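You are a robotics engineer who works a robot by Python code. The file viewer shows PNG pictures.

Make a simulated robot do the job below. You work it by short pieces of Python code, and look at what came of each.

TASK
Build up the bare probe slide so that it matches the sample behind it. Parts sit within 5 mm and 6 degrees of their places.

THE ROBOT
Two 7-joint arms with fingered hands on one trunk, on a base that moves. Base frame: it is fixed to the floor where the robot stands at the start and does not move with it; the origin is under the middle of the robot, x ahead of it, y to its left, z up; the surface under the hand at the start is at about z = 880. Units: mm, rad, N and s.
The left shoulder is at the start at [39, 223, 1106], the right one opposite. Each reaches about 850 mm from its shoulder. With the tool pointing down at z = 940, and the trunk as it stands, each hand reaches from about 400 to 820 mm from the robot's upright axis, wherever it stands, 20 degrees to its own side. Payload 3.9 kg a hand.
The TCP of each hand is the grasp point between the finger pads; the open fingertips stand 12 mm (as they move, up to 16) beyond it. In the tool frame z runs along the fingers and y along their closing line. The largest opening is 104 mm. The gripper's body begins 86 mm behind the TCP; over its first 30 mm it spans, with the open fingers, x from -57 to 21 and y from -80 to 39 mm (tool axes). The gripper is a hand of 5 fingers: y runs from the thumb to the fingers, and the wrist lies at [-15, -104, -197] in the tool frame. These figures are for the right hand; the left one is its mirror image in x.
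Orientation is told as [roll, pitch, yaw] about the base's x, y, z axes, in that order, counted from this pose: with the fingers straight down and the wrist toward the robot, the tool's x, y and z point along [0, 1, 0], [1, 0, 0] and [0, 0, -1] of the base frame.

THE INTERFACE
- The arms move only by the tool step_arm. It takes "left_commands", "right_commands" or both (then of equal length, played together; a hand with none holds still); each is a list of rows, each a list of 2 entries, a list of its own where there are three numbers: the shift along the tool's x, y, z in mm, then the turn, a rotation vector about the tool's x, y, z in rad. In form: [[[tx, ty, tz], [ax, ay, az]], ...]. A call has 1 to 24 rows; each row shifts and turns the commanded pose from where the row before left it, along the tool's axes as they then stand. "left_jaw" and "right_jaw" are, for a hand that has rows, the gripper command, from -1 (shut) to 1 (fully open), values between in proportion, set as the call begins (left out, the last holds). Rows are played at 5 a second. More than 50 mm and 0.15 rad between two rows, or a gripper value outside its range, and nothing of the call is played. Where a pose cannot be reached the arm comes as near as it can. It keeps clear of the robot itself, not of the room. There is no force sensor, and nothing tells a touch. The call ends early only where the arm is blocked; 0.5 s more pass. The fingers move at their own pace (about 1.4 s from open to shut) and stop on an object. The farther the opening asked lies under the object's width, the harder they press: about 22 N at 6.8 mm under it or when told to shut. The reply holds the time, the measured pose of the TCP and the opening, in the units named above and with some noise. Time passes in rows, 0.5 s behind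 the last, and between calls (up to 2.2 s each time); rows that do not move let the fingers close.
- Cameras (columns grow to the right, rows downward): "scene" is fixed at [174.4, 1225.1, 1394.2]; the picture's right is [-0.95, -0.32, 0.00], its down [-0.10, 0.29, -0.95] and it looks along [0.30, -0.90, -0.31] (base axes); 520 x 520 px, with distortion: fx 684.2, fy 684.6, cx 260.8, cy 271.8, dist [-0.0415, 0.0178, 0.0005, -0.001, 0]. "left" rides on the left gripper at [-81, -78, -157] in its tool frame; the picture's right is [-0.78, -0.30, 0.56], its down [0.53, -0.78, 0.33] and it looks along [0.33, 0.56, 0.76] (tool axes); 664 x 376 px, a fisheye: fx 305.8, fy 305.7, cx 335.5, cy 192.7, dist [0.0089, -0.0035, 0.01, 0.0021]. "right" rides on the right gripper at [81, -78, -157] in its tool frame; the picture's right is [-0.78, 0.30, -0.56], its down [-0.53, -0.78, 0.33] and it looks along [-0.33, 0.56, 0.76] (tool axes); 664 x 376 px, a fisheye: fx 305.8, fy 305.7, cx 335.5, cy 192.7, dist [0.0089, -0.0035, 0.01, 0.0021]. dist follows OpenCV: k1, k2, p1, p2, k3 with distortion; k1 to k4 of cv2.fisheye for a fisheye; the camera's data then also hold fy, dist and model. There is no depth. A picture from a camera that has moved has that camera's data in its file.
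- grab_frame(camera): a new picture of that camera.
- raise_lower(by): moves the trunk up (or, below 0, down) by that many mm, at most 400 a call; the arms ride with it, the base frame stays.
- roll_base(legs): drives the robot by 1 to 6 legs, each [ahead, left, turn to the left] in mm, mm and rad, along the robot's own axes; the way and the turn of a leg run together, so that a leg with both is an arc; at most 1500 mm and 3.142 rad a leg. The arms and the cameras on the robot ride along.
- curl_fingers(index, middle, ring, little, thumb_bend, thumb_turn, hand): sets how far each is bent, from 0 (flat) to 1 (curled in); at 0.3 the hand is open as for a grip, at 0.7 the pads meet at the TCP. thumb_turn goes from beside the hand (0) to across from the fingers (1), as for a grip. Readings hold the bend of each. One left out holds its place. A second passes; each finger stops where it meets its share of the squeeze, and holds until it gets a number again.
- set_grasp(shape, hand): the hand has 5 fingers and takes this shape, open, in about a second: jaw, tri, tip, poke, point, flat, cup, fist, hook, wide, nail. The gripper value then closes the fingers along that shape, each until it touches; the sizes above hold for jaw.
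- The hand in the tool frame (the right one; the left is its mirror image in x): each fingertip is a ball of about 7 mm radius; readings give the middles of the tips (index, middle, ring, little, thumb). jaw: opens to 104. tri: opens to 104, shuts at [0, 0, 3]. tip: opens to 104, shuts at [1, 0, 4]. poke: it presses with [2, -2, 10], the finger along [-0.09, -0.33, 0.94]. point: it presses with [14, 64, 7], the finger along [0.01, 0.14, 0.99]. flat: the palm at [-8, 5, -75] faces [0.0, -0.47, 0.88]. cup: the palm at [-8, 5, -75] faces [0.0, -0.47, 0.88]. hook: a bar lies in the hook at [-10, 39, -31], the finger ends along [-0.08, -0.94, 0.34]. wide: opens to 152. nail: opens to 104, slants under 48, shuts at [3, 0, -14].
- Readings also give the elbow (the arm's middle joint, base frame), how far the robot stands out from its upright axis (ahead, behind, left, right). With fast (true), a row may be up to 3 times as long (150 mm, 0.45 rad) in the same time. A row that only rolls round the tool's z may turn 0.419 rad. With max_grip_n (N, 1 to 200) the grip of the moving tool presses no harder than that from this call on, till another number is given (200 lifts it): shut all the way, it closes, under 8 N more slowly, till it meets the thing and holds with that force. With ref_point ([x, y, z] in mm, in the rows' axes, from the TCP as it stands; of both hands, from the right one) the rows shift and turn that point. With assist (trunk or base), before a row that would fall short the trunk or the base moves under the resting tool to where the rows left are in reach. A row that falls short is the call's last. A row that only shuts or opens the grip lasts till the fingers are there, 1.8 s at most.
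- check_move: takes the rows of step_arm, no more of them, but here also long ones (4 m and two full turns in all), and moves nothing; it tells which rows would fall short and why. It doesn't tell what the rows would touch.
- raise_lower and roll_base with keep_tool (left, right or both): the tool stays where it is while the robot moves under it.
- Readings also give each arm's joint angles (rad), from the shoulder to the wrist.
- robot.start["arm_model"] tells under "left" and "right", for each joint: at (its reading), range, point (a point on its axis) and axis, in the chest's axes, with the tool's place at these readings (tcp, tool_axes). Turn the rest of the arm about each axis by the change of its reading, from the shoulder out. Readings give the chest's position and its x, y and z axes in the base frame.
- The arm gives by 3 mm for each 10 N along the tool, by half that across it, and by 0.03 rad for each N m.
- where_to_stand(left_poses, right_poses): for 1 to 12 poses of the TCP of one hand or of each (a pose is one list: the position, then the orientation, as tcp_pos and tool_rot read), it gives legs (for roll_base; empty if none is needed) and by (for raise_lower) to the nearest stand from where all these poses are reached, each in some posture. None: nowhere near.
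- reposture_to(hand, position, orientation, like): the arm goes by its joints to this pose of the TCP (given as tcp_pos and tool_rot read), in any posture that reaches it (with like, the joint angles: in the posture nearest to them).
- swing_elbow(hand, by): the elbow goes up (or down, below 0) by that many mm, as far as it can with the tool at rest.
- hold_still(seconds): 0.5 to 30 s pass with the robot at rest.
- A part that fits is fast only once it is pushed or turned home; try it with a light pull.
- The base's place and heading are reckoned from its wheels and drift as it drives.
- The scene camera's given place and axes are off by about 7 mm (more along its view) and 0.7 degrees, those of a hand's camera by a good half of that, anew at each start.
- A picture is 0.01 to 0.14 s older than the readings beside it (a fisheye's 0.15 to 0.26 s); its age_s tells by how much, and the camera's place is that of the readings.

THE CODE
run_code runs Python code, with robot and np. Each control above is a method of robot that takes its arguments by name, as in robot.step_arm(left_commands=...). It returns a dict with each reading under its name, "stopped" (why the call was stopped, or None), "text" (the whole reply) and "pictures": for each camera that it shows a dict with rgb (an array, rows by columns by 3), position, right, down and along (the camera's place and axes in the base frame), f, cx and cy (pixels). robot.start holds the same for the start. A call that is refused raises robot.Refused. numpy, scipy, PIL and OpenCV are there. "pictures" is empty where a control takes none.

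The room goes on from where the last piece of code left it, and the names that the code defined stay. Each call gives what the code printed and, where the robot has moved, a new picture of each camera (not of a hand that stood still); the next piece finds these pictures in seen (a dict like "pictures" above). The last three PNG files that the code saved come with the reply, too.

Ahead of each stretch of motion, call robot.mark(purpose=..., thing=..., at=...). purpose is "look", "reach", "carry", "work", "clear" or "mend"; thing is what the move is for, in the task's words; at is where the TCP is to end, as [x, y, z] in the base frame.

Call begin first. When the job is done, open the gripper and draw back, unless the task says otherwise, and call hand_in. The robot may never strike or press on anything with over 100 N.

Request:
begin()

```text
The code runs in /workdir/runs/start0.
t: 0.0
left_tcp_pos: [540.9, 204.0, 1164.6]
left_tool_rot: [0.0, 0.002, 0.002]
left_width: 103.5
left_shape: jaw
left_bend: [0.3, 0.3, 0.3, 0.3, 0.3, 0.97]
left_fingertips: [[-6.1, 57.5, 2.8], [11.4, 58.3, 4.7], [28.0, 59.6, 0.3], [43.1, 56.8, -18.9], [0.2, -59.3, 1.9]]
left_joint angles: [1.705, 0.543, -0.719, 1.585, 1.004, -2.012, 0.684]
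left_elbow: [322.5, 381.2, 1127.6]
right_tcp_pos: [411.3, -150.5, 1112.6]
right_tool_rot: [0.0, 0.003, -0.002]
right_width: 103.6
right_shape: jaw
right_bend: [0.3, 0.3, 0.3, 0.3, 0.3, 0.97]
right_fingertips: [[5.4, 58.4, 2.2], [-11.8, 58.5, 3.6], [-27.6, 59.2, 0.3], [-43.3, 57.9, -18.8], [0.0, -59.2, 1.7]]
right_joint angles: [2.028, 0.791, -1.213, 2.131, 1.475, -1.803, 1.293]
right_elbow: [265.6, -445.4, 1196.8]
trunk travel left (down, up): [-225.0, 166.0]
robot x, y, heading: [-0.7, -1.5, 0.003]
stands out: [617.0, 404.0, 461.0, 515.0]
chest position: [1.2, 0.4, 1108.7]
chest axes: [[0.9948, 0.0, -0.1018], [0.0, 1.0, 0.0001], [0.1018, -0.0001, 0.9948]]
at 0 s; pictures: scene, right, left
```

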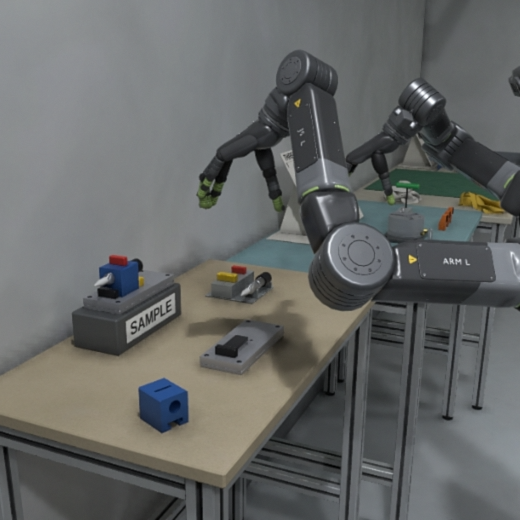

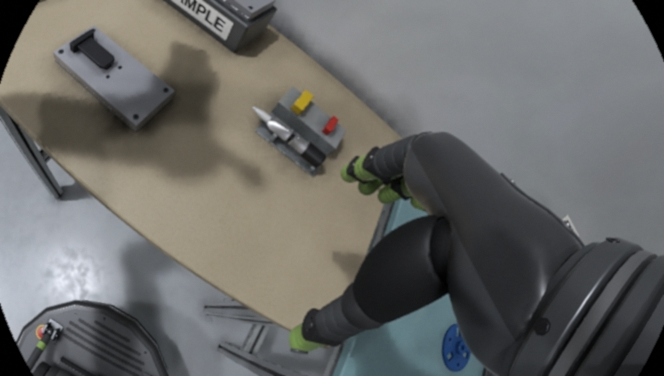

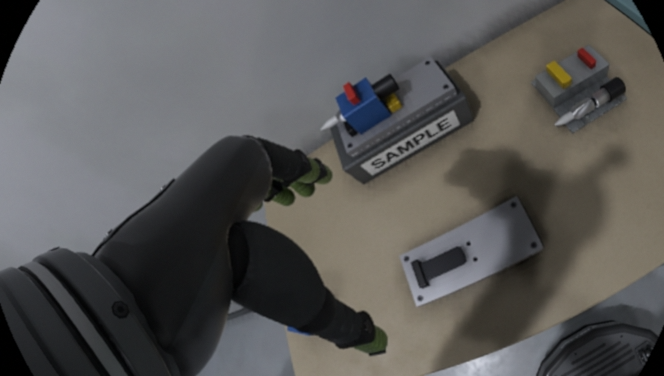

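```python
import numpy as np, cv2, json
from PIL import Image
S=robot.start
print(S.keys())
P=S['pictures']
for k,v in P.items():
    print(k,{a:(b if a!='rgb' else b.shape) for a,b in v.items()})
print(S['arm_model'])
def crop(p,box,s,name):
    im=Image.fromarray(p['rgb']).crop(box)
    im=im.resize((im.width*s,im.height*s),Image.BICUBIC); im.save(name)
crop(P['scene'],(50,220,310,450),4,'a.png')
crop(P['left'],(300,30,660,330),3,'b.png')
crop(P['right'],(30,0,380,200),3,'c.png')
```

```text
dict_keys(['stopped', 'text', 't', 'left_tcp_pos', 'left_tool_rot', 'left_width', 'left_shape', 'left_bend', 'left_fingertips', 'left_joint angles', 'left_elbow', 'right_tcp_pos', 'right_tool_rot', 'right_width', 'right_shape', 'right_bend', 'right_fingertips', 'right_joint angles', 'right_elbow', 'trunk travel left (down, up)', 'robot x, y, heading', 'stands out', 'chest position', 'chest axes', 'pictures', 'arm_model'])
scene {'position': array([ 174.4, 1225.1, 1394.2]), 'right': array([-0.9488, -0.316 ,  0.    ]), 'down': array([-0.0979,  0.2939, -0.9508]), 'along': array([ 0.3004, -0.9021, -0.3097]), 'f': 684.2, 'cx': 260.8, 'cy': 271.8, 'fy': 684.6, 'dist': array([-0.0415,  0.0178,  0.0005, -0.001 ,  0.    ]), 'model': 'radial', 'age_s': 0.101, 'rgb': (520, 520, 3)}
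right {'position': array([ 333. ,  -68.8, 1269.7]), 'right': array([ 0.2969, -0.7754,  0.5574]), 'down': array([-0.7777, -0.5351, -0.3301]), 'along': array([ 0.5543, -0.3354, -0.7619]), 'f': 305.8, 'cx': 335.5, 'cy': 192.7, 'fy': 305.7, 'dist': array([ 0.0089, -0.0035,  0.01  ,  0.0021]), 'model': 'fisheye', 'age_s': 0.246, 'rgb': (376, 664, 3)}
left {'position': array([ 463.8,  121.3, 1320.1]), 'right': array([-0.2951, -0.7773, -0.5555]), 'down': array([-0.7791,  0.5324, -0.3311]), 'along': array([ 0.5531,  0.3352, -0.7628]), 'f': 305.8, 'cx': 335.5, 'cy': 192.7, 'fy': 305.7, 'dist': array([ 0.0089, -0.0035,  0.01  ,  0.0021]), 'model': 'fisheye', 'age_s': 0.202, 'rgb': (376, 664, 3)}
{'left': {'at': [1.70501, 0.54297, -0.71942, 1.58424, 1.00339, -2.01167, 0.68452], 'range': [[-1.15192, 2.96706], [-0.40143, 2.56563], [-2.56563, 2.56563], [0.03491, 2.51327], [-2.86234, 2.86234], [-2.00713, 2.00713], [-3.00197, 3.00197]], 'point': [[38.1, 153.6, 0.5], [38.1, 223.1, 0.5], [121.4, 273.9, 11.9], [320.7, 381.1, 54.3], [359.4, 336.0, 133.2], [405.4, 218.6, 295.6], [442.8, 218.6, 255.3]], 'axis': [[0.0, -1.0, 0.0001], [-0.1354, 0.0001, 0.9908], [-0.8483, -0.5167, -0.1159], [0.4743, -0.6441, -0.6002], [-0.224, 0.571, -0.7898], [-0.4631, -0.7754, -0.4293], [-0.6799, 0.0001, 0.7333]], 'slides': [False, False, False, False, False, False, False], 'tcp': [529.4, 203.5, 110.1], 'tool_axes': [[-0.0008, 1.0, -0.0008], [0.9948, 0.0009, 0.1017], [0.1017, -0.0007, -0.9948]]}, 'right': {'at': [2.02842, 0.79151, -1.2137, 2.13052, 1.47533, -1.80275, 1.29294], 'range': [[-1.15192, 2.96706], [-0.40143, 2.56563], [-2.56563, 2.56563], [0.03491, 2.51327], [-2.86234, 2.86234], [-2.00713, 2.00713], [-3.00197, 3.00197]], 'point': [[38.1, -153.5, 0.5], [38.1, -223.0, 0.5], [100.0, -292.9, 31.1], [253.3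, -442.9, 114.8], [272.6, -357.4, 160.4], [280.9, -165.0, 232.5], [318.3, -165.0, 192.2]], 'axis': [[0.0, -1.0, 0.0001], [0.4434, 0.0, -0.8963], [0.6299, -0.7114, 0.3117], [-0.6383, -0.2456, 0.7295], [0.0405, 0.9357, 0.3504], [0.7043, -0.2755, 0.6542], [0.6804, -0.0007, -0.7328]], 'slides': [False, False, False, False, False, False, False], 'tcp': [405.0, -150.1, 47.0], 'tool_axes': [[0.0014, 1.0, 0.0004], [0.9947, -0.0014, 0.1024], [0.1024, 0.0002, -0.9947]]}}
at 0 s; pictures: a.png, b.png, c.png
```

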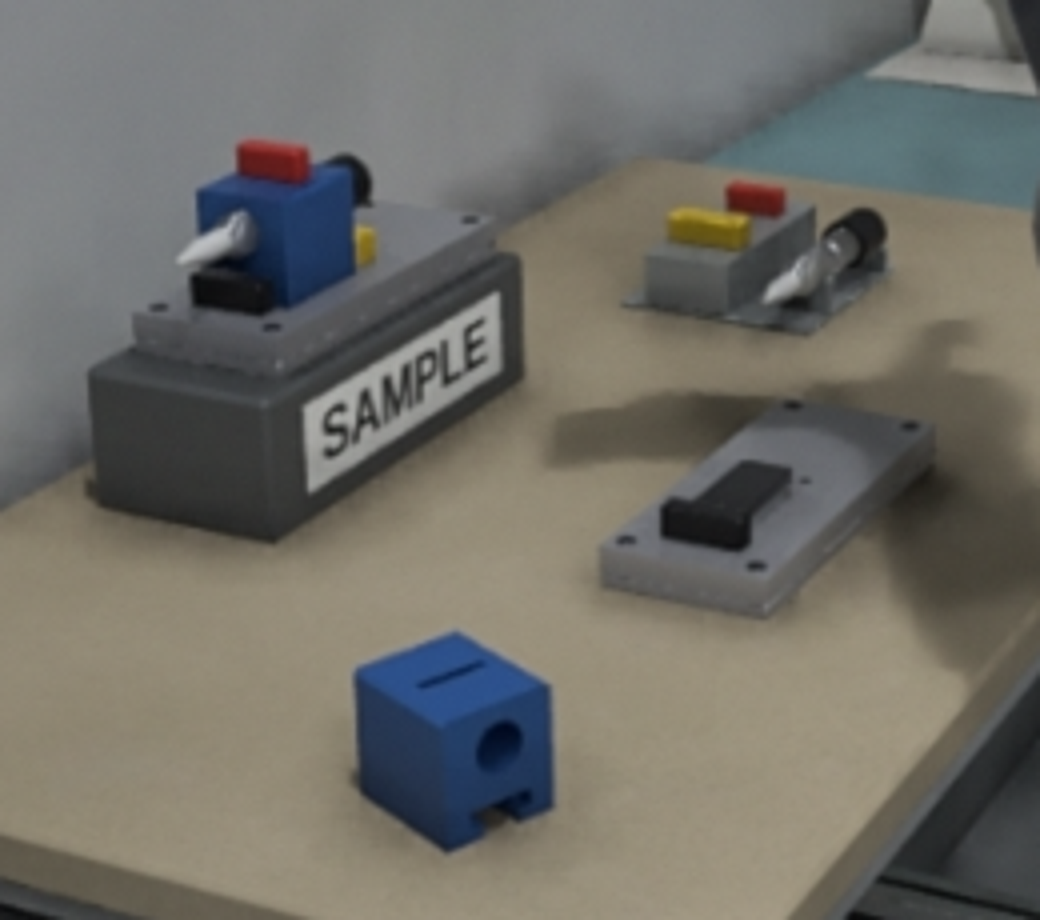

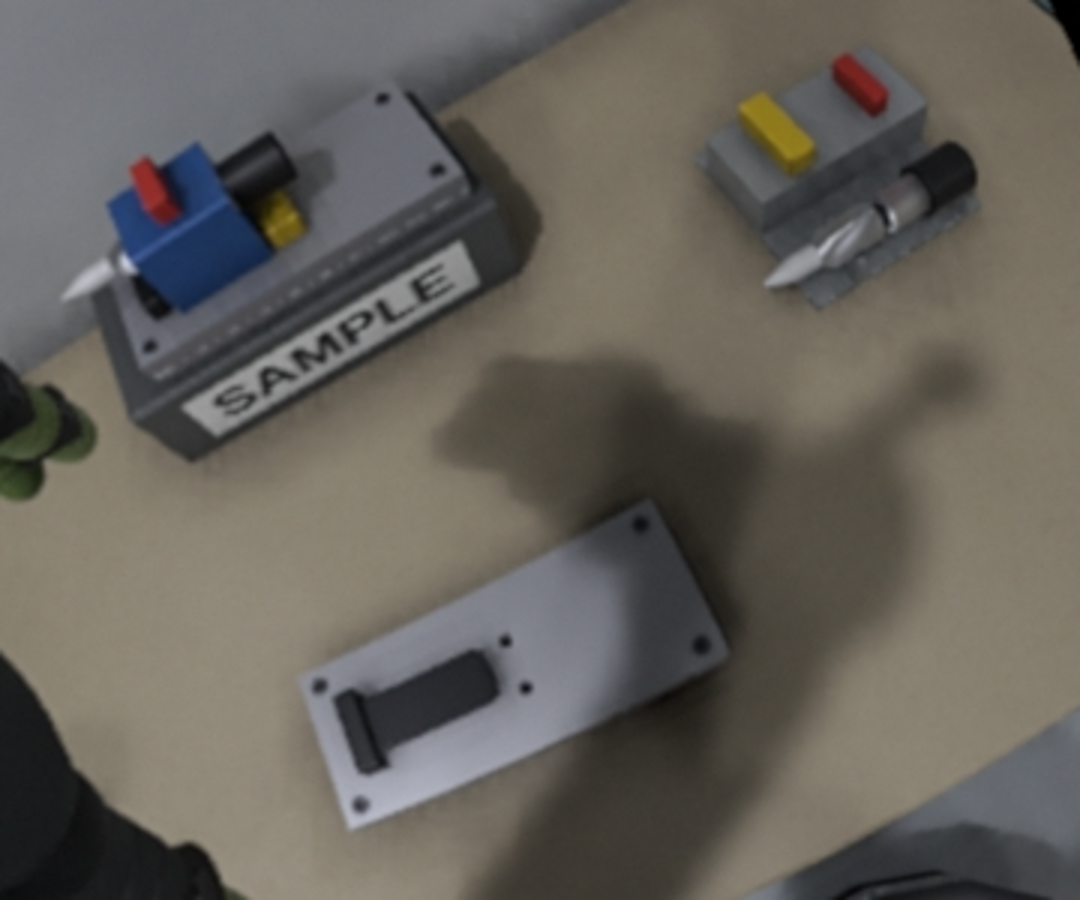

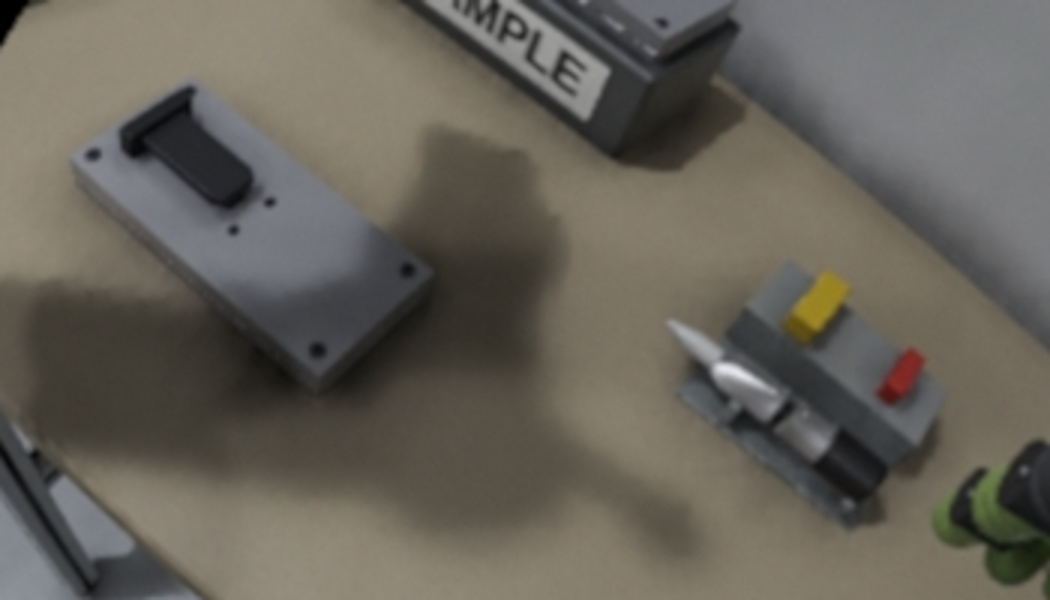

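```python
from scipy.spatial.transform import Rotation as Rot
from scipy.optimize import least_squares
import time
def grab(cam,n=8):
    acc=None;ps=[]
    for i in range(n):
        r=robot.grab_frame(camera=cam)
        p=r['pictures'][cam]; ps.append(p)
        acc=p['rgb'].astype(float) if acc is None else acc+p['rgb']
    q=dict(ps[-1]); q['rgb']=np.clip(acc/n+.5,0,255).astype(np.uint8); q['f32']=(acc/n).astype(np.float32)
    for k in ('position','right','down','along'): q[k]=np.mean([p[k] for p in ps],0)
    q['r']={k:v for k,v in r.items() if k!='pictures'}
    return q
t0=time.time()
A={c:grab(c,10) for c in ('scene','left','right')}
print(time.time()-t0, A['left']['r'].keys(), A['left']['r']['text'])
def camR(p):
    M=np.array([p['right'],p['down'],p['along']]); u,s,vt=np.linalg.svd(M); return u@vt
def proj(p,X):
    X=np.atleast_2d(np.asarray(X,float)); c=(X-p['position'])@camR(p).T
    d=p['dist']
    if p['model']=='fisheye':
        r=np.hypot(c[:,0],c[:,1]); th=np.arctan2(r,c[:,2])
        td=th*(1+d[0]*th**2+d[1]*th**4+d[2]*th**6+d[3]*th**8)
        x=c[:,0]/np.maximum(r,1e-9)*td; y=c[:,1]/np.maximum(r,1e-9)*td
    else:
        a=c[:,0]/c[:,2]; b=c[:,1]/c[:,2]; r2=a*a+b*b
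        k=1+d[0]*r2+d[1]*r2**2+d[4]*r2**3
        x=a*k+2*d[2]*a*b+d[3]*(r2+2*a*a); y=b*k+d[2]*(r2+2*b*b)+2*d[3]*a*b
    return np.c_[p['f']*x+p['cx'],p['fy']*y+p['cy']]
def ray(p,uv):
    K=np.array([[p['f'],0,p['cx']],[0,p['fy'],p['cy']],[0,0,1]])
    u=np.asarray(uv,float).reshape(-1,1,2)
    if p['model']=='fisheye':
        xy=(u[:,0]-[p['cx'],p['cy']])/[p['f'],p['fy']]; td=np.linalg.norm(xy,axis=1); th=td.copy(); d=p['dist']
        for i in range(20): th=td/(1+d[0]*th**2+d[1]*th**4+d[2]*th**6+d[3]*th**8)
        v=np.c_[xy/np.maximum(td,1e-9)[:,None]*np.sin(th)[:,None],np.cos(th)]
    else:
        xy=cv2.undistortPoints(u,K,np.array(p['dist']))[:,0]; v=np.c_[xy,np.ones(len(xy))]
    v=v@camR(p); return v/np.linalg.norm(v,axis=1)[:,None]
def onz(p,uv,z):
    v=ray(p,uv); return p['position']+v*((z-p['position'][2])/v[:,2])[:,None]
def tri(obs):
    M=np.zeros((3,3));b=np.zeros(3)
    for p,uv in obs:
        v=ray(p,uv)[0]; Q=np.eye(3)-np.outer(v,v); M+=Q;b+=Q@p['position']
    X=np.linalg.solve(M,b); return X,[np.round(proj(p,X)[0]-uv,1) for p,uv in obs]
def zoom(p,box,s,name,pts=None,lines=None,gamma=1.0,step=10):
    x0,y0,x1,y1=box
    im=p['f32'] if 'f32' in p else p['rgb'].astype(np.float32)
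    M=np.array([[s,0,-x0*s],[0,s,-y0*s]],float)
    o=cv2.warpAffine(im,M,(int((x1-x0)*s),int((y1-y0)*s)),flags=cv2.INTER_CUBIC)
    o=(255*(np.clip(o,0,255)/255)**gamma).astype(np.uint8).copy()
    for x in range(int(np.ceil(x0/step))*step,int(x1),step):
        X=int((x-x0)*s); cv2.line(o,(X,0),(X,8),(255,255,0),1); cv2.putText(o,str(x),(X+2,20),0,0.38,(255,255,0),1)
    for y in range(int(np.ceil(y0/step))*step,int(y1),step):
        Y=int((y-y0)*s); cv2.line(o,(0,Y),(8,Y),(255,255,0),1); cv2.putText(o,str(y),(10,Y+4),0,0.38,(255,255,0),1)
    if lines is not None:
        for L in lines:
            L=np.asarray(L,float); L=np.concatenate([np.linspace(L[i],L[i+1],6) for i in range(len(L)-1)])
            u=(proj(p,L)-[x0,y0])*s
            cv2.polylines(o,[np.round(u*16).astype(np.int32)],False,(0,255,0),1,cv2.LINE_AA,4)
    if pts is not None:
        for u in (proj(p,pts)-[x0,y0])*s: cv2.drawMarker(o,(int(round(u[0])),int(round(u[1]))),(255,0,255),cv2.MARKER_CROSS,9,1)
    Image.fromarray(o).save(name)
zoom(A['scene'],(125,365,205,440),12,'a.png',gamma=.7)
zoom(A['scene'],(190,310,295,385),10,'b.png',gamma=.7)
zoom(A['scene'],(70,240,190,330),9,'c.png',gamma=.7)
```

```text
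19.221339464187622 dict_keys(['stopped', 'text', 'taken']) taken
at 0 s; pictures: a.png, b.png, c.png
```

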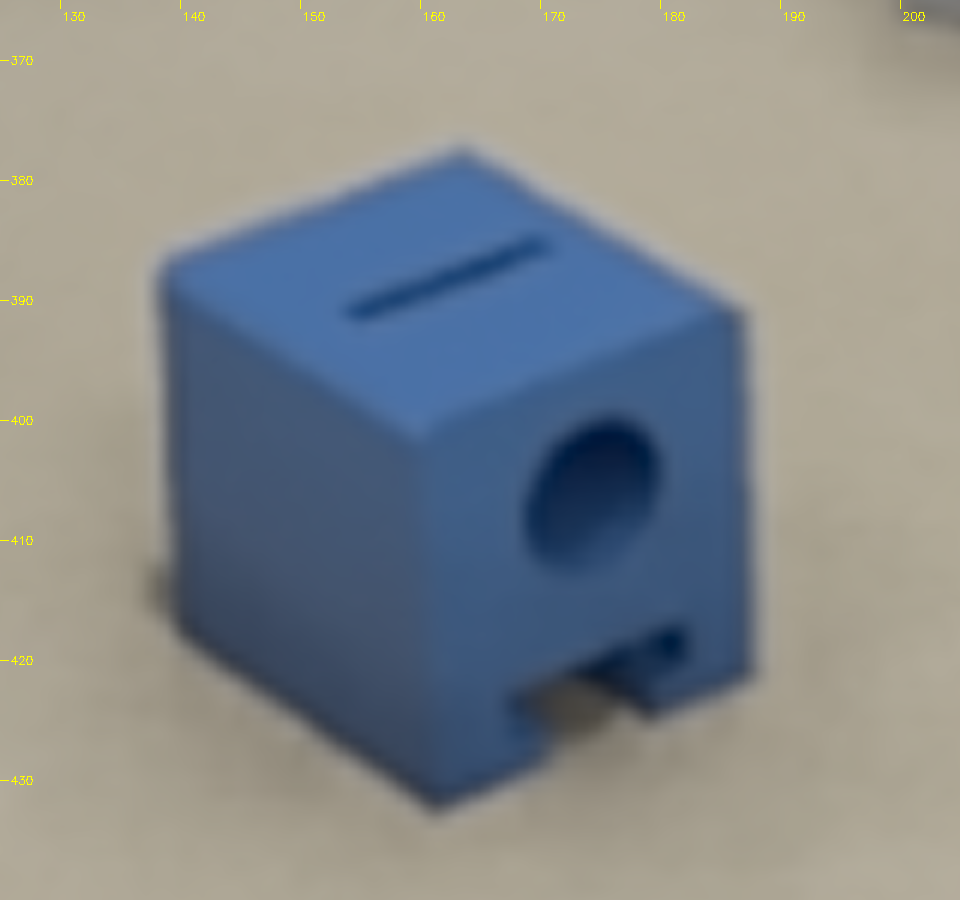

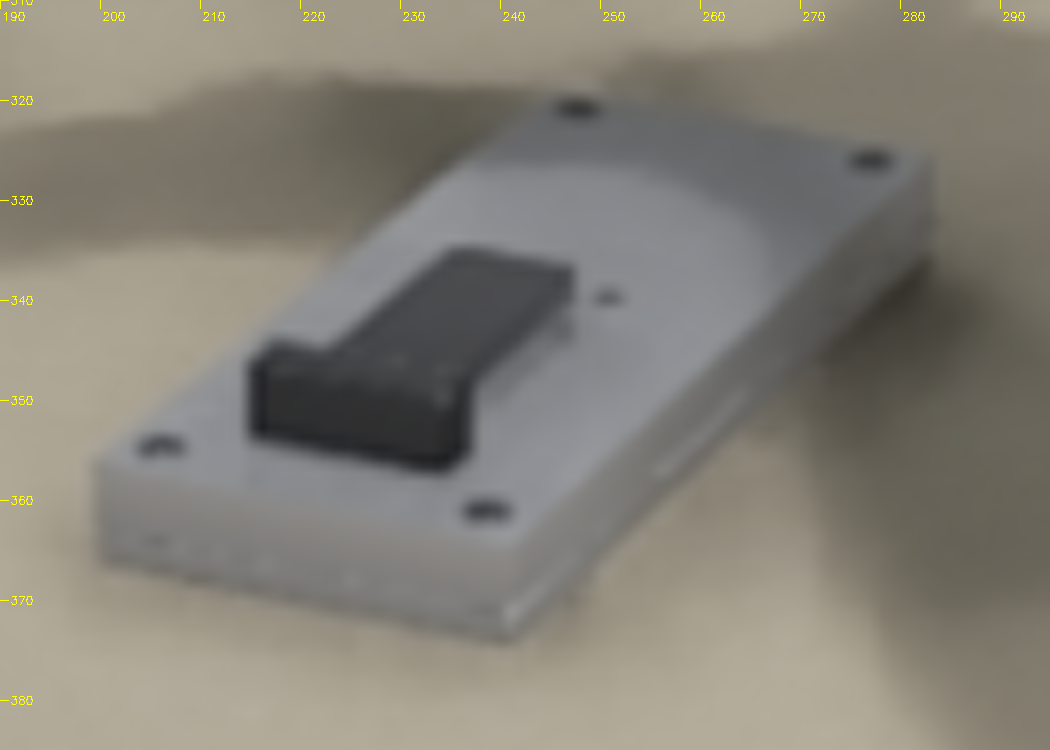

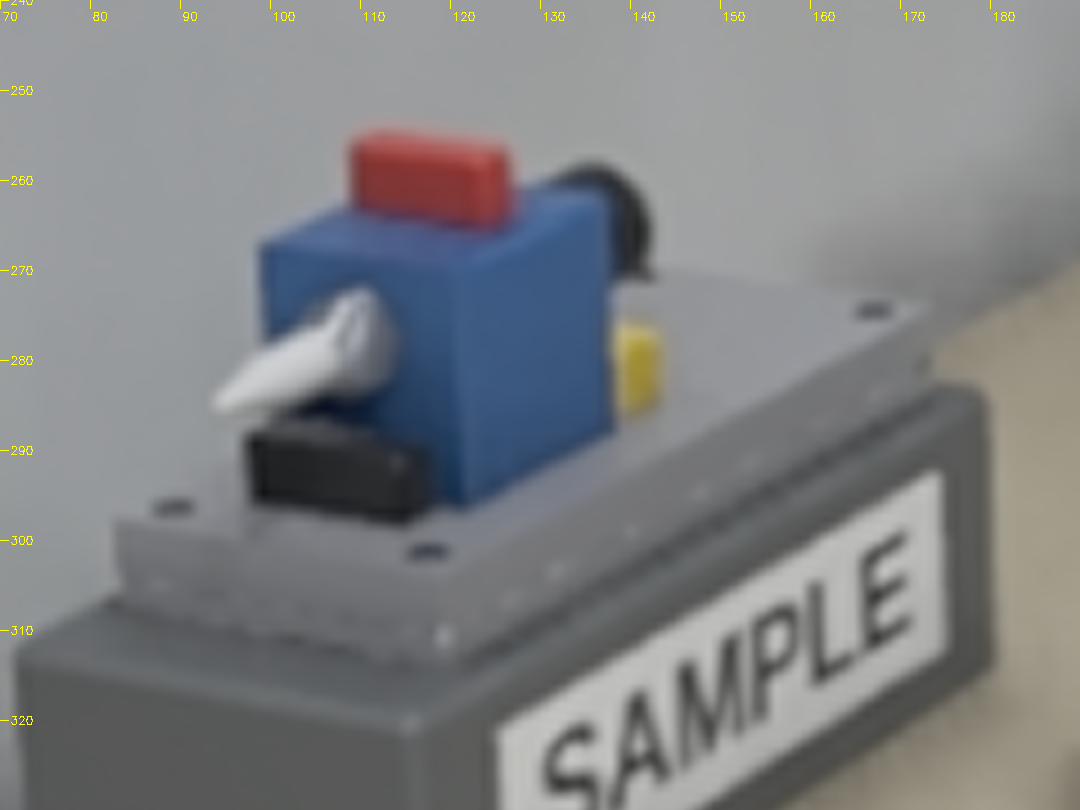

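```python
zoom(A['left'],(390,185,555,315),7,'a.png',gamma=.7)
zoom(A['left'],(310,50,480,190),7,'b.png',gamma=.7)
zoom(A['left'],(525,35,640,140),10,'c.png',gamma=.7)
```

```text
at 0 s; pictures: a.png, b.png, c.png
```

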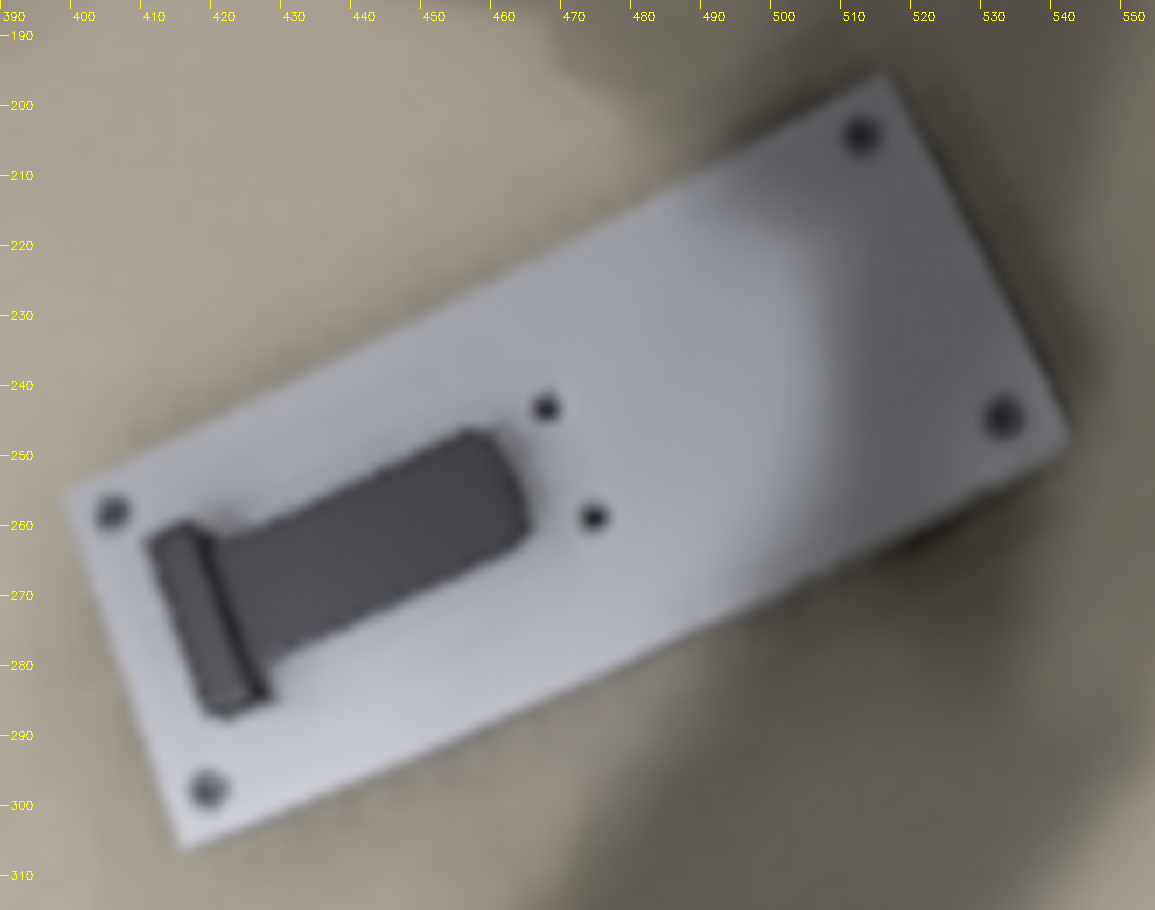

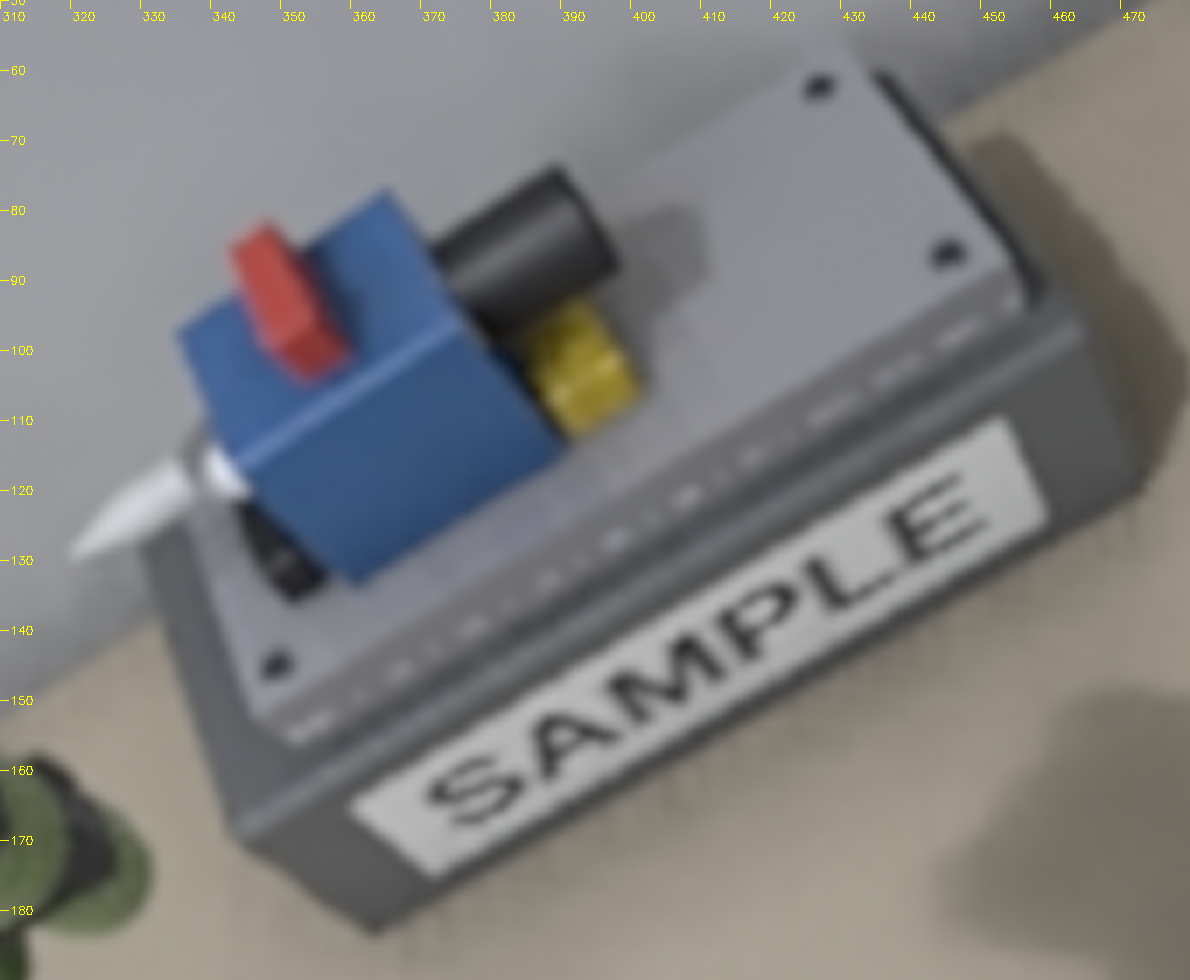

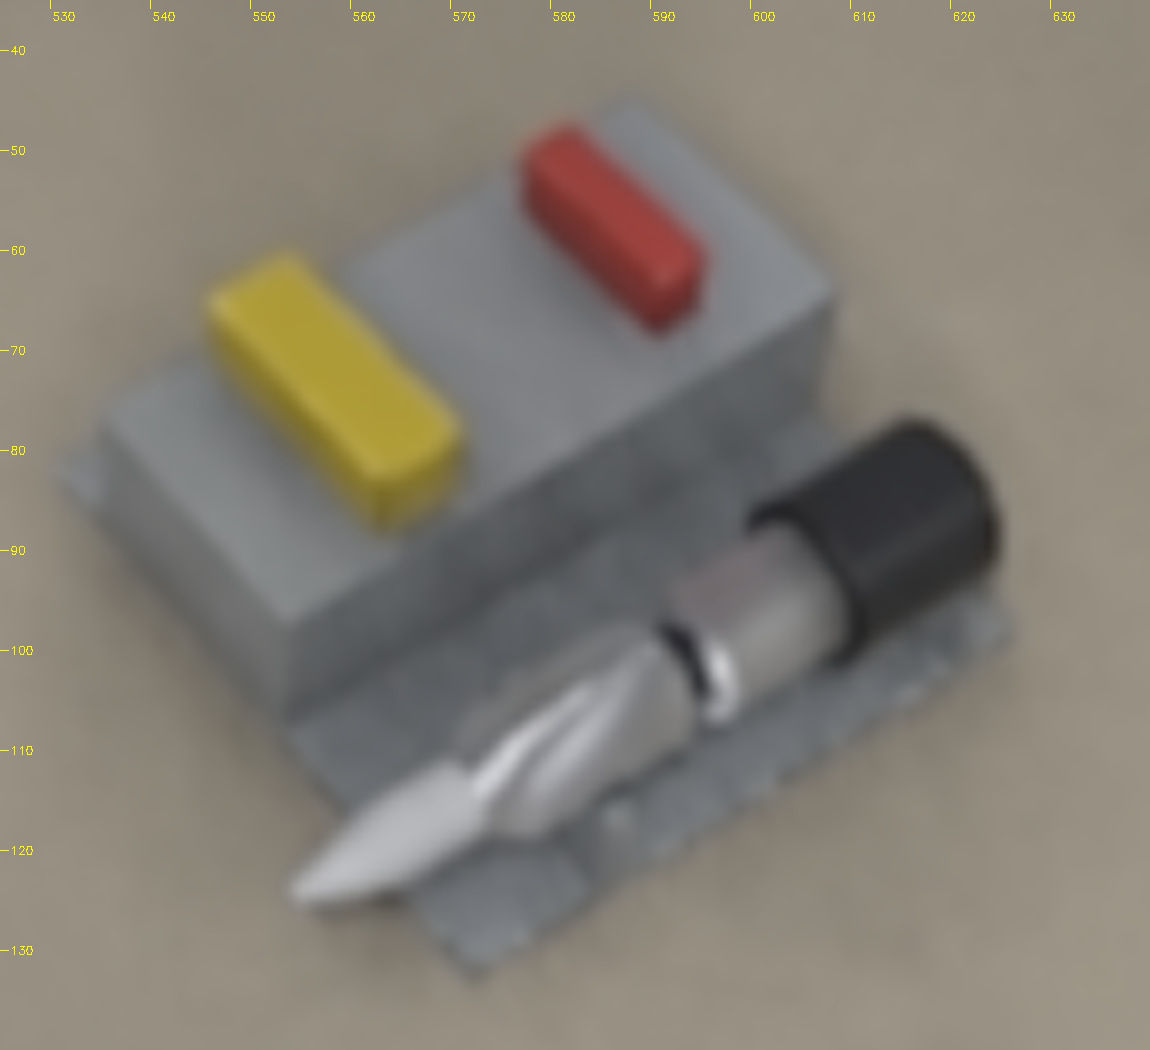

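```python
zoom(A['right'],(45,20,185,140),8,'a.png',gamma=.7)
zoom(A['right'],(242,78,355,185),10,'b.png',gamma=.7)
zoom(A['scene'],(198,255,282,312),13,'c.png',gamma=.7)
```

```text
at 0 s; pictures: a.png, b.png, c.png
```

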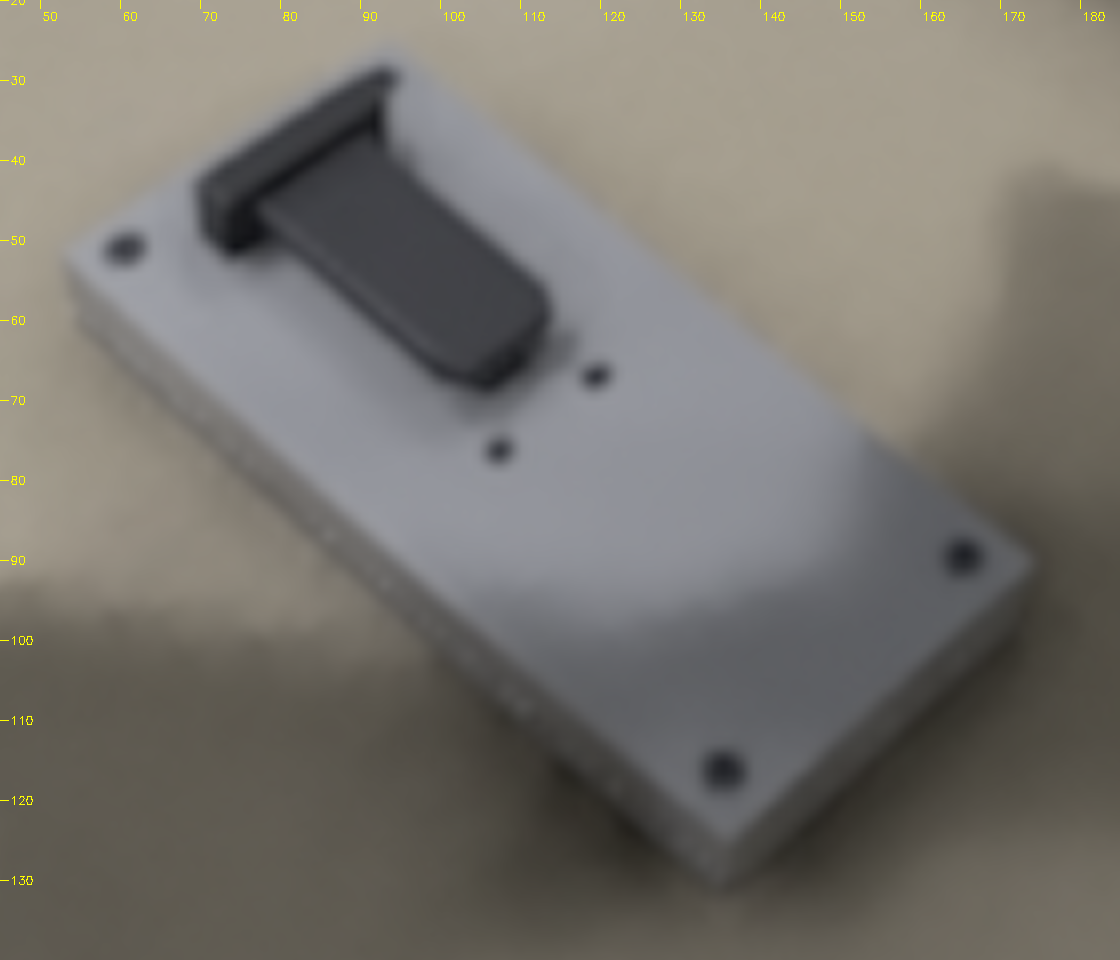

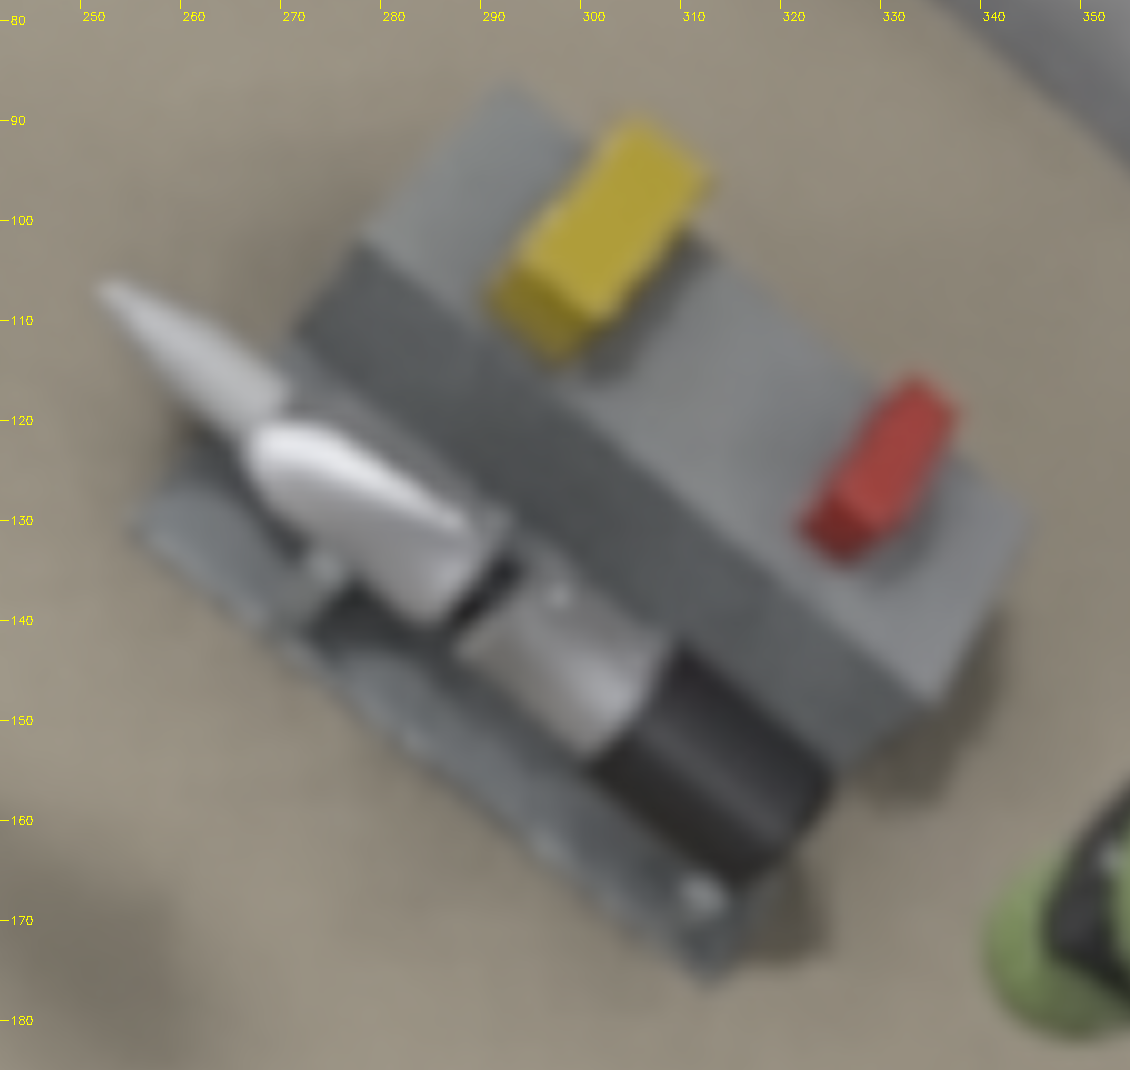

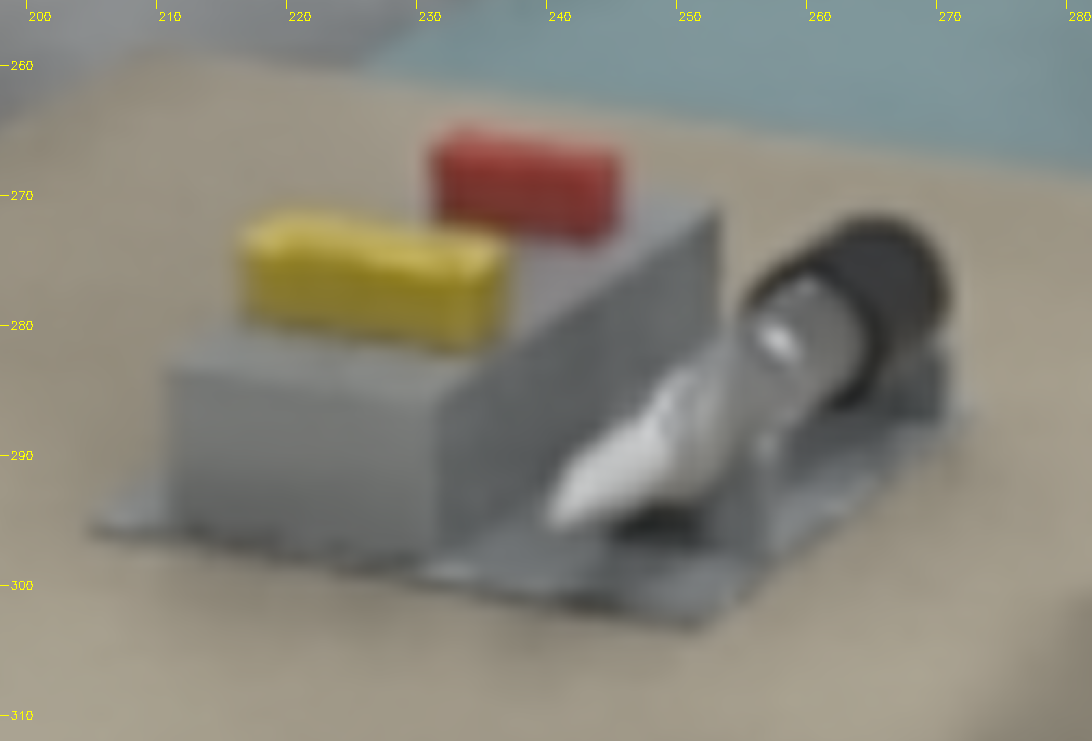

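```python
def blob(p,uv,r=3.0,dark=True):
    g=(p['f32'] if 'f32' in p else p['rgb'].astype(np.float32)).mean(2); u=np.array(uv,float)
    for it in range(6):
        x0,y0=int(round(u[0])),int(round(u[1])); R=int(np.ceil(r))+1
        ys,xs=np.mgrid[max(y0-R,0):y0+R+1,max(x0-R,0):x0+R+1]; w=g[ys,xs]; d=np.hypot(xs-u[0],ys-u[1])
        bg=np.median(w[(d>r)&(d<r+1.5)]); ww=(bg-w) if dark else (w-bg)
        ww=np.clip(ww-0.25*ww[d<r].max(),0,None)*(d<r)
        u=np.array([(ww*xs).sum(),(ww*ys).sum()])/ww.sum()
    return u
O0={'scene':dict(b_fl=(206.0,354.6),b_nl=(238.7,361.1),b_fr=(247.7,320.8),b_nr=(277.0,326.0),h_n=(250.8,339.8),s_fl=(89.2,296.4),s_nl=(117.6,301.2),s_nr=(167.0,274.6),ptip=(240.5,295.2),red=(238.8,266),yel=(226.8,273.5),t_nl=(231.8,286.4),t_nr=(253.4,270.8),stip=(93.9,285.0),sred=(118,255.6),sb_nl=(121.2,270.2),sb_fl=(98.8,267)),
'left':dict(b_fl=(406.1,258.3),b_nl=(419.7,297.9),b_fr=(513.0,204.3),b_nr=(533.3,244.6),h_f=(468.0,243.3),h_n=(474.9,258.9),s_nl=(349.4,145.1),s_nr=(445.3,86.3),s_fr=(427,62.4),ptip=(554.3,124.0),red=(586.7,55),yel=(558.7,71.5),t_nl=(554,97),t_nr=(608.8,64),stip=(320.3,129.3),sred=(349.7,90.7),sb_nl=(343.3,117.2),sb_fl=(335,97.3)),
'right':dict(b_nl=(60.5,51.1),b_fr=(165.4,89.5),b_nr=(135.5,116.4),h_f=(119.5,67.0),h_n=(107.4,76.3),s_nr=(250,7.0),ptip=(251.8,106.7),red=(331.7,123.2),yel=(303.3,99.8),t_nl=(278,101.8),t_nr=(335.5,148.5))}
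for c in O0:
    for k in O0[c]:
        if k[:2] in('b_','h_','s_'):
            u=blob(A[c],O0[c][k],3.2); print(c,k,np.round(u-O0[c][k],2)); O0[c][k]=tuple(u)
names=sorted({k for c in O0 for k in O0[c] if sum(k in O0[d] for d in O0)>1})
for k in names:
    X,e=tri([(A[c],O0[c][k]) for c in O0 if k in O0[c]]); print(k,X.round(1),e)
```

```text
scene b_fl [ 0.08 -0.05]
scene b_nl [-0.18 -0.08]
scene b_fr [0.06 0.14]
scene b_nr [0.01 0.09]
scene h_n [-0.21 -0.08]
scene s_fl [0.17 0.18]
scene s_nl [-0.13  0.12]
scene s_nr [ 0.1  -0.09]
left b_fl [ 0.01 -0.03]
left b_nl [-0.06 -0.02]
left b_fr [0.02 0.1 ]
left b_nr [-0.06  0.  ]
left h_f [-0.05  0.1 ]
left h_n [-0.13 -0.02]
left s_nl [ 0.14 -0.09]
left s_nr [ 0.12 -0.04]
left s_fr [ 0.02 -0.  ]
right b_nl [0.18 0.01]
right b_fr [-0.01  0.14]
right b_nr [-0.03 -0.17]
right h_f [-0.11 -0.08]
right h_n [ 0.01 -0.18]
right s_nr [0.25 0.18]
b_fl [600.6 238.8 896. ] [array([0.6, 0.2]), array([-0.5, -0.5])]
b_fr [584.7  69.4 896.3] [array([ 0.5, -0.6]), array([-2.1,  1.8]), array([2.1, 0.8])]
b_nl [536.6 246.6 896.9] [array([1.7, 0.3]), array([-2. ,  0.9]), array([ 2.3, -0.2])]
b_nr [523.   74.7 895.6] [array([ 1.1, -0.5]), array([-2.6,  1.4]), array([2.3, 0.7])]
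h_f [568.2 148.9 903.7] [array([-0.2,  1.9]), array([ 1.7, -0.5])]
h_n [548.4 153.3 896. ] [array([ 1.3, -0.2]), array([-2.4,  1.2]), array([2.3, 0.4])]
ptip [645.3 -52.1 901.7] [array([-0.1, -1.2]), array([-2.,  3.]), array([2.2, 1.4])]
red [ 693.9 -171.9  926.3] [array([-0.6, -1.4]), array([-1.3,  2.5]), array([1.2, 1.5])]
s_nl [778.  223.7 968.4] [array([-0.6, -0.6]), array([0.7, 0.7])]
s_nr [761.7  54.9 969.1] [array([-0.3, -1.3]), array([-1.1,  2.7]), array([1.6, 1.1])]
sb_fl [ 828.8  196.1 1019.9] [array([-0.8, -1. ]), array([1.1, 1.1])]
sb_nl [ 781.6  198.8 1019.5] [array([-1., -1.]), array([1.2, 1.2])]
sred [ 803.1  168.7 1035.3] [array([-0.5, -0.6]), array([0.6, 0.7])]
stip [ 809.9  245.5 1003.2] [array([-0.7, -0.8]), array([0.8, 0.8])]
t_nl [677.1 -80.7 909.4] [array([-0.8, -1.6]), array([-1.4,  2.9]), array([1.5, 1.8])]
t_nr [ 669.1 -201.8  908.1] [array([-0.6, -1.4]), array([-1.4,  2. ]), array([0.8, 1.7])]
yel [ 699.2 -111.6  926. ] [array([-0.3, -1.3]), array([-1.5,  2.6]), array([1.6, 1.3])]
at 0 s; pictures: none, as the robot has not moved
```

```python
VIEWS=[]  # dict(cam,p,obs)
for c in A: VIEWS.append(dict(cam=c,p=A[c],obs=dict(O0[c])))
CAL={c:np.zeros(6) for c in A}
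def corr(p,d,e=None):
    # d: camera-frame shift (mm) and turn (rad)
    q=dict(p); R=camR(p); 
    if e is not None: d=d+e
    q['position']=p['position']+R.T@d[:3]; R2=Rot.from_rotvec(d[3:]).as_matrix().T@R
    q['right'],q['down'],q['along']=R2; return q
PT={}
def BA(verbose=True):
    global CAL,PT
    cnt={}
    for v in VIEWS:
        for k in v['obs']: cnt[k]=cnt.get(k,0)+1
    names=sorted(k for k in cnt if cnt[k]>1)
    for k in names:
        if k not in PT: PT[k]=tri([(corr(v['p'],CAL[v['cam']]),v['obs'][k]) for v in VIEWS if k in v['obs']])[0]
    cams=['scene','left','right']; nv=len(VIEWS)
    x0=np.concatenate([np.concatenate([CAL[c] for c in cams]),np.concatenate([v.get('e',np.zeros(6)) for v in VIEWS]),np.concatenate([PT[k] for k in names])])
    def res(x,out=False):
        C={c:x[6*i:6*i+6] for i,c in enumerate(cams)}; E=x[18:18+6*nv].reshape(-1,6); X=dict(zip(names,x[18+6*nv:].reshape(-1,3)))
        r=[C['scene']/np.array([5,5,9,.008,.008,.008])]+[C[c]/np.array([3,3,3,.005,.005,.005]) for c in cams[1:]]
        o=[]
        for v,e in zip(VIEWS,E):
            r.append(e/(np.array([.01]*3+[1e-5]*3) if v['cam']=='scene' else np.array([.4]*3+[.0012]*3)))
            ks=[k for k in v['obs'] if k in X]
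            d=proj(corr(v['p'],C[v['cam']],e),[X[k] for k in ks])-np.array([v['obs'][k] for k in ks])
            sg=np.array([.15 if k[:2] in('b_','h_','s_') else .6 for k in ks])
            r.append((d/sg[:,None]).ravel()); o.append(dict(zip(ks,d.round(1).tolist())))
        for grp in (('b_','h_'),('s_',)):
            z=np.array([X[k][2] for k in names if k[:2] in grp]); r.append((z-z.mean())/.2)
        if out: return C,E,X,o
        return np.concatenate(r)
    s=least_squares(res,x0,x_scale='jac',loss='soft_l1',f_scale=2.0)
    C,E,X,o=res(s.x,True); CAL=C; PT.update(X)
    for v,e in zip(VIEWS,E): v['e']=e; v['q']=corr(v['p'],CAL[v['cam']],e)
    cov=np.linalg.inv(s.jac.T@s.jac); sd=np.sqrt(np.diag(cov))
    if verbose:
        print('cost',s.cost)
        for i,c in enumerate(cams): print(c,C[c][:3].round(1),C[c][3:].round(4),'sd',sd[6*i:6*i+3].round(1),sd[6*i+3:6*i+6].round(4))
        for i,k in enumerate(names): print(k,X[k].round(1),sd[18+6*nv+3*i:][:3].round(1),[oo[k] for oo in o if k in oo][-5:])
BA()
Q={v['cam']:v['q'] for v in VIEWS}
sc=Q['scene']
def z2(pts,box,s): return np.array(pts)/s+np.array(box[:2])
cb=z2([(178,630),(437,815),(757,680)],(125,365),12); ct=z2([(157,268),(422,438),(745,312),(463,145)],(125,365),12)
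B=onz(sc,cb,880); print(B, np.linalg.norm(np.diff(B,axis=0),axis=1))
for h in (48,50,52): 
    T=onz(sc,ct,880+h); print(h,T.round(1),np.linalg.norm(T-np.roll(T,1,0),axis=1), onz(sc,z2([(342,316),(553,243)],(125,365),12),880+h).mean(0),T.mean(0))
```

```text
cost 10.930708693312784
scene [ 8.4 -2.6 -3.6] [ 0.0048 -0.0038 -0.008 ] sd [4.5 3.5 8.3] [0.0021 0.0034 0.0034]
left [-0.7  0.7  2. ] [0.0008 0.0022 0.0039] sd [2.3 2.3 2.2] [0.0039 0.0034 0.0034]
right [ 1.4 -0.8  0.9] [-0.0032  0.0016  0.0075] sd [2.4 2.5 2.2] [0.0038 0.0032 0.0034]
b_fl [597.  237.  903.8] [2.9 2.6 3.5] [[0.0, 0.0], [-0.0, -0.0]]
b_fr [582.3  67.9 903.9] [2.9 2.4 3.5] [[-0.1, 0.0], [0.0, 0.0], [-0.0, 0.0]]
b_nl [535.6 242.4 903.8] [2.7 2.6 3.5] [[0.0, 0.0], [0.0, 0.0], [0.1, -0.1]]
b_nr [521.1  73.3 903.8] [2.7 2.4 3.5] [[-0.0, -0.0], [0.0, 0.0], [-0.0, -0.0]]
h_f [570.1 148.5 903.8] [2.8 2.4 3.5] [[0.0, -0.0], [-0.1, -0.0]]
h_n [546.6 150.4 903.7] [2.7 2.4 3.5] [[0.1, -0.1], [-0.1, -0.0], [0.0, 0.0]]
ptip [641.6 -51.9 909.6] [3.4 2.9 3.8] [[-0.0, -0.2], [-0.2, 0.7], [0.6, -0.0]]
red [ 689.4 -170.1  933.6] [3.8 3.6 3.8] [[0.0, 0.2], [0.1, 0.0], [0.1, -0.2]]
s_nl [773.6 222.2 974. ] [3.8 2.7 3.3] [[-0.1, -0.0], [0.0, 0.0]]
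s_nr [758.9  52.7 974. ] [3.8 2.6 3.4] [[0.0, 0.0], [-0.0, -0.0], [-0.0, 0.0]]
sb_fl [ 824.5  195.2 1024.8] [4.2 2.8 3.3] [[-0.0, -0.0], [0.0, 0.0]]
sb_nl [ 777.2  197.8 1025. ] [3.9 2.8 3.2] [[-0.2, -0.3], [0.2, 0.2]]
sred [ 798.3  168.3 1040.4] [4.1 2.8 3.2] [[0.5, 0.6], [-0.4, -0.4]]
stip [ 805.8  243.8 1007.9] [4.1 2.9 3.3] [[-0.0, -0.0], [0.0, 0.0]]
t_nl [673.3 -80.3 917. ] [3.6 3.1 3.9] [[-0.6, -0.5], [0.1, 0.4], [0.1, 0.2]]
t_nr [ 664.3 -198.9  916.3] [3.7 3.8 4. ] [[-0.0, 0.2], [0.2, -0.4], [-0.3, -0.0]]
yel [ 695.  -111.   932.9] [3.7 3.2 3.8] [[0.2, 0.2], [-0.0, 0.1], [0.2, -0.2]]
[[623.04112502 428.02085967 880.        ]
 [573.18147083 456.40675363 880.        ]
 [550.37003475 414.98457859 880.        ]] [57.37372301 47.28803443]
48 [[625.  424.7 928. ]
 [575.  452.5 928. ]
 [552.4 411.  928. ]
 [604.7 381.9 928. ]] [47.36404958 57.25297569 47.3011274  59.8667562 ] [590.08937769 415.34582449 928.        ] [589.28358257 417.53477474 928.        ]
50 [[623.1 428.1 930. ]
 [573.2 455.8 930. ]
 [550.7 414.4 930. ]
 [602.9 385.5 930. ]] [47.16240827 57.00923461 47.09975397 59.61188756] [588.28205513 418.7923176  930.        ] [587.4796905  420.97194891 930.        ]
52 [[621.1 431.5 932. ]
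 [571.5 459.1 932. ]
 [549.1 417.9 932. ]
 [601.  389.1 932. ]] [46.96076697 56.76549353 46.89838054 59.35701893] [586.47473258 422.23881071 932.        ] [585.67579842 424.40912308 932.        ]
at 0 s; pictures: none, as the robot has not moved
```

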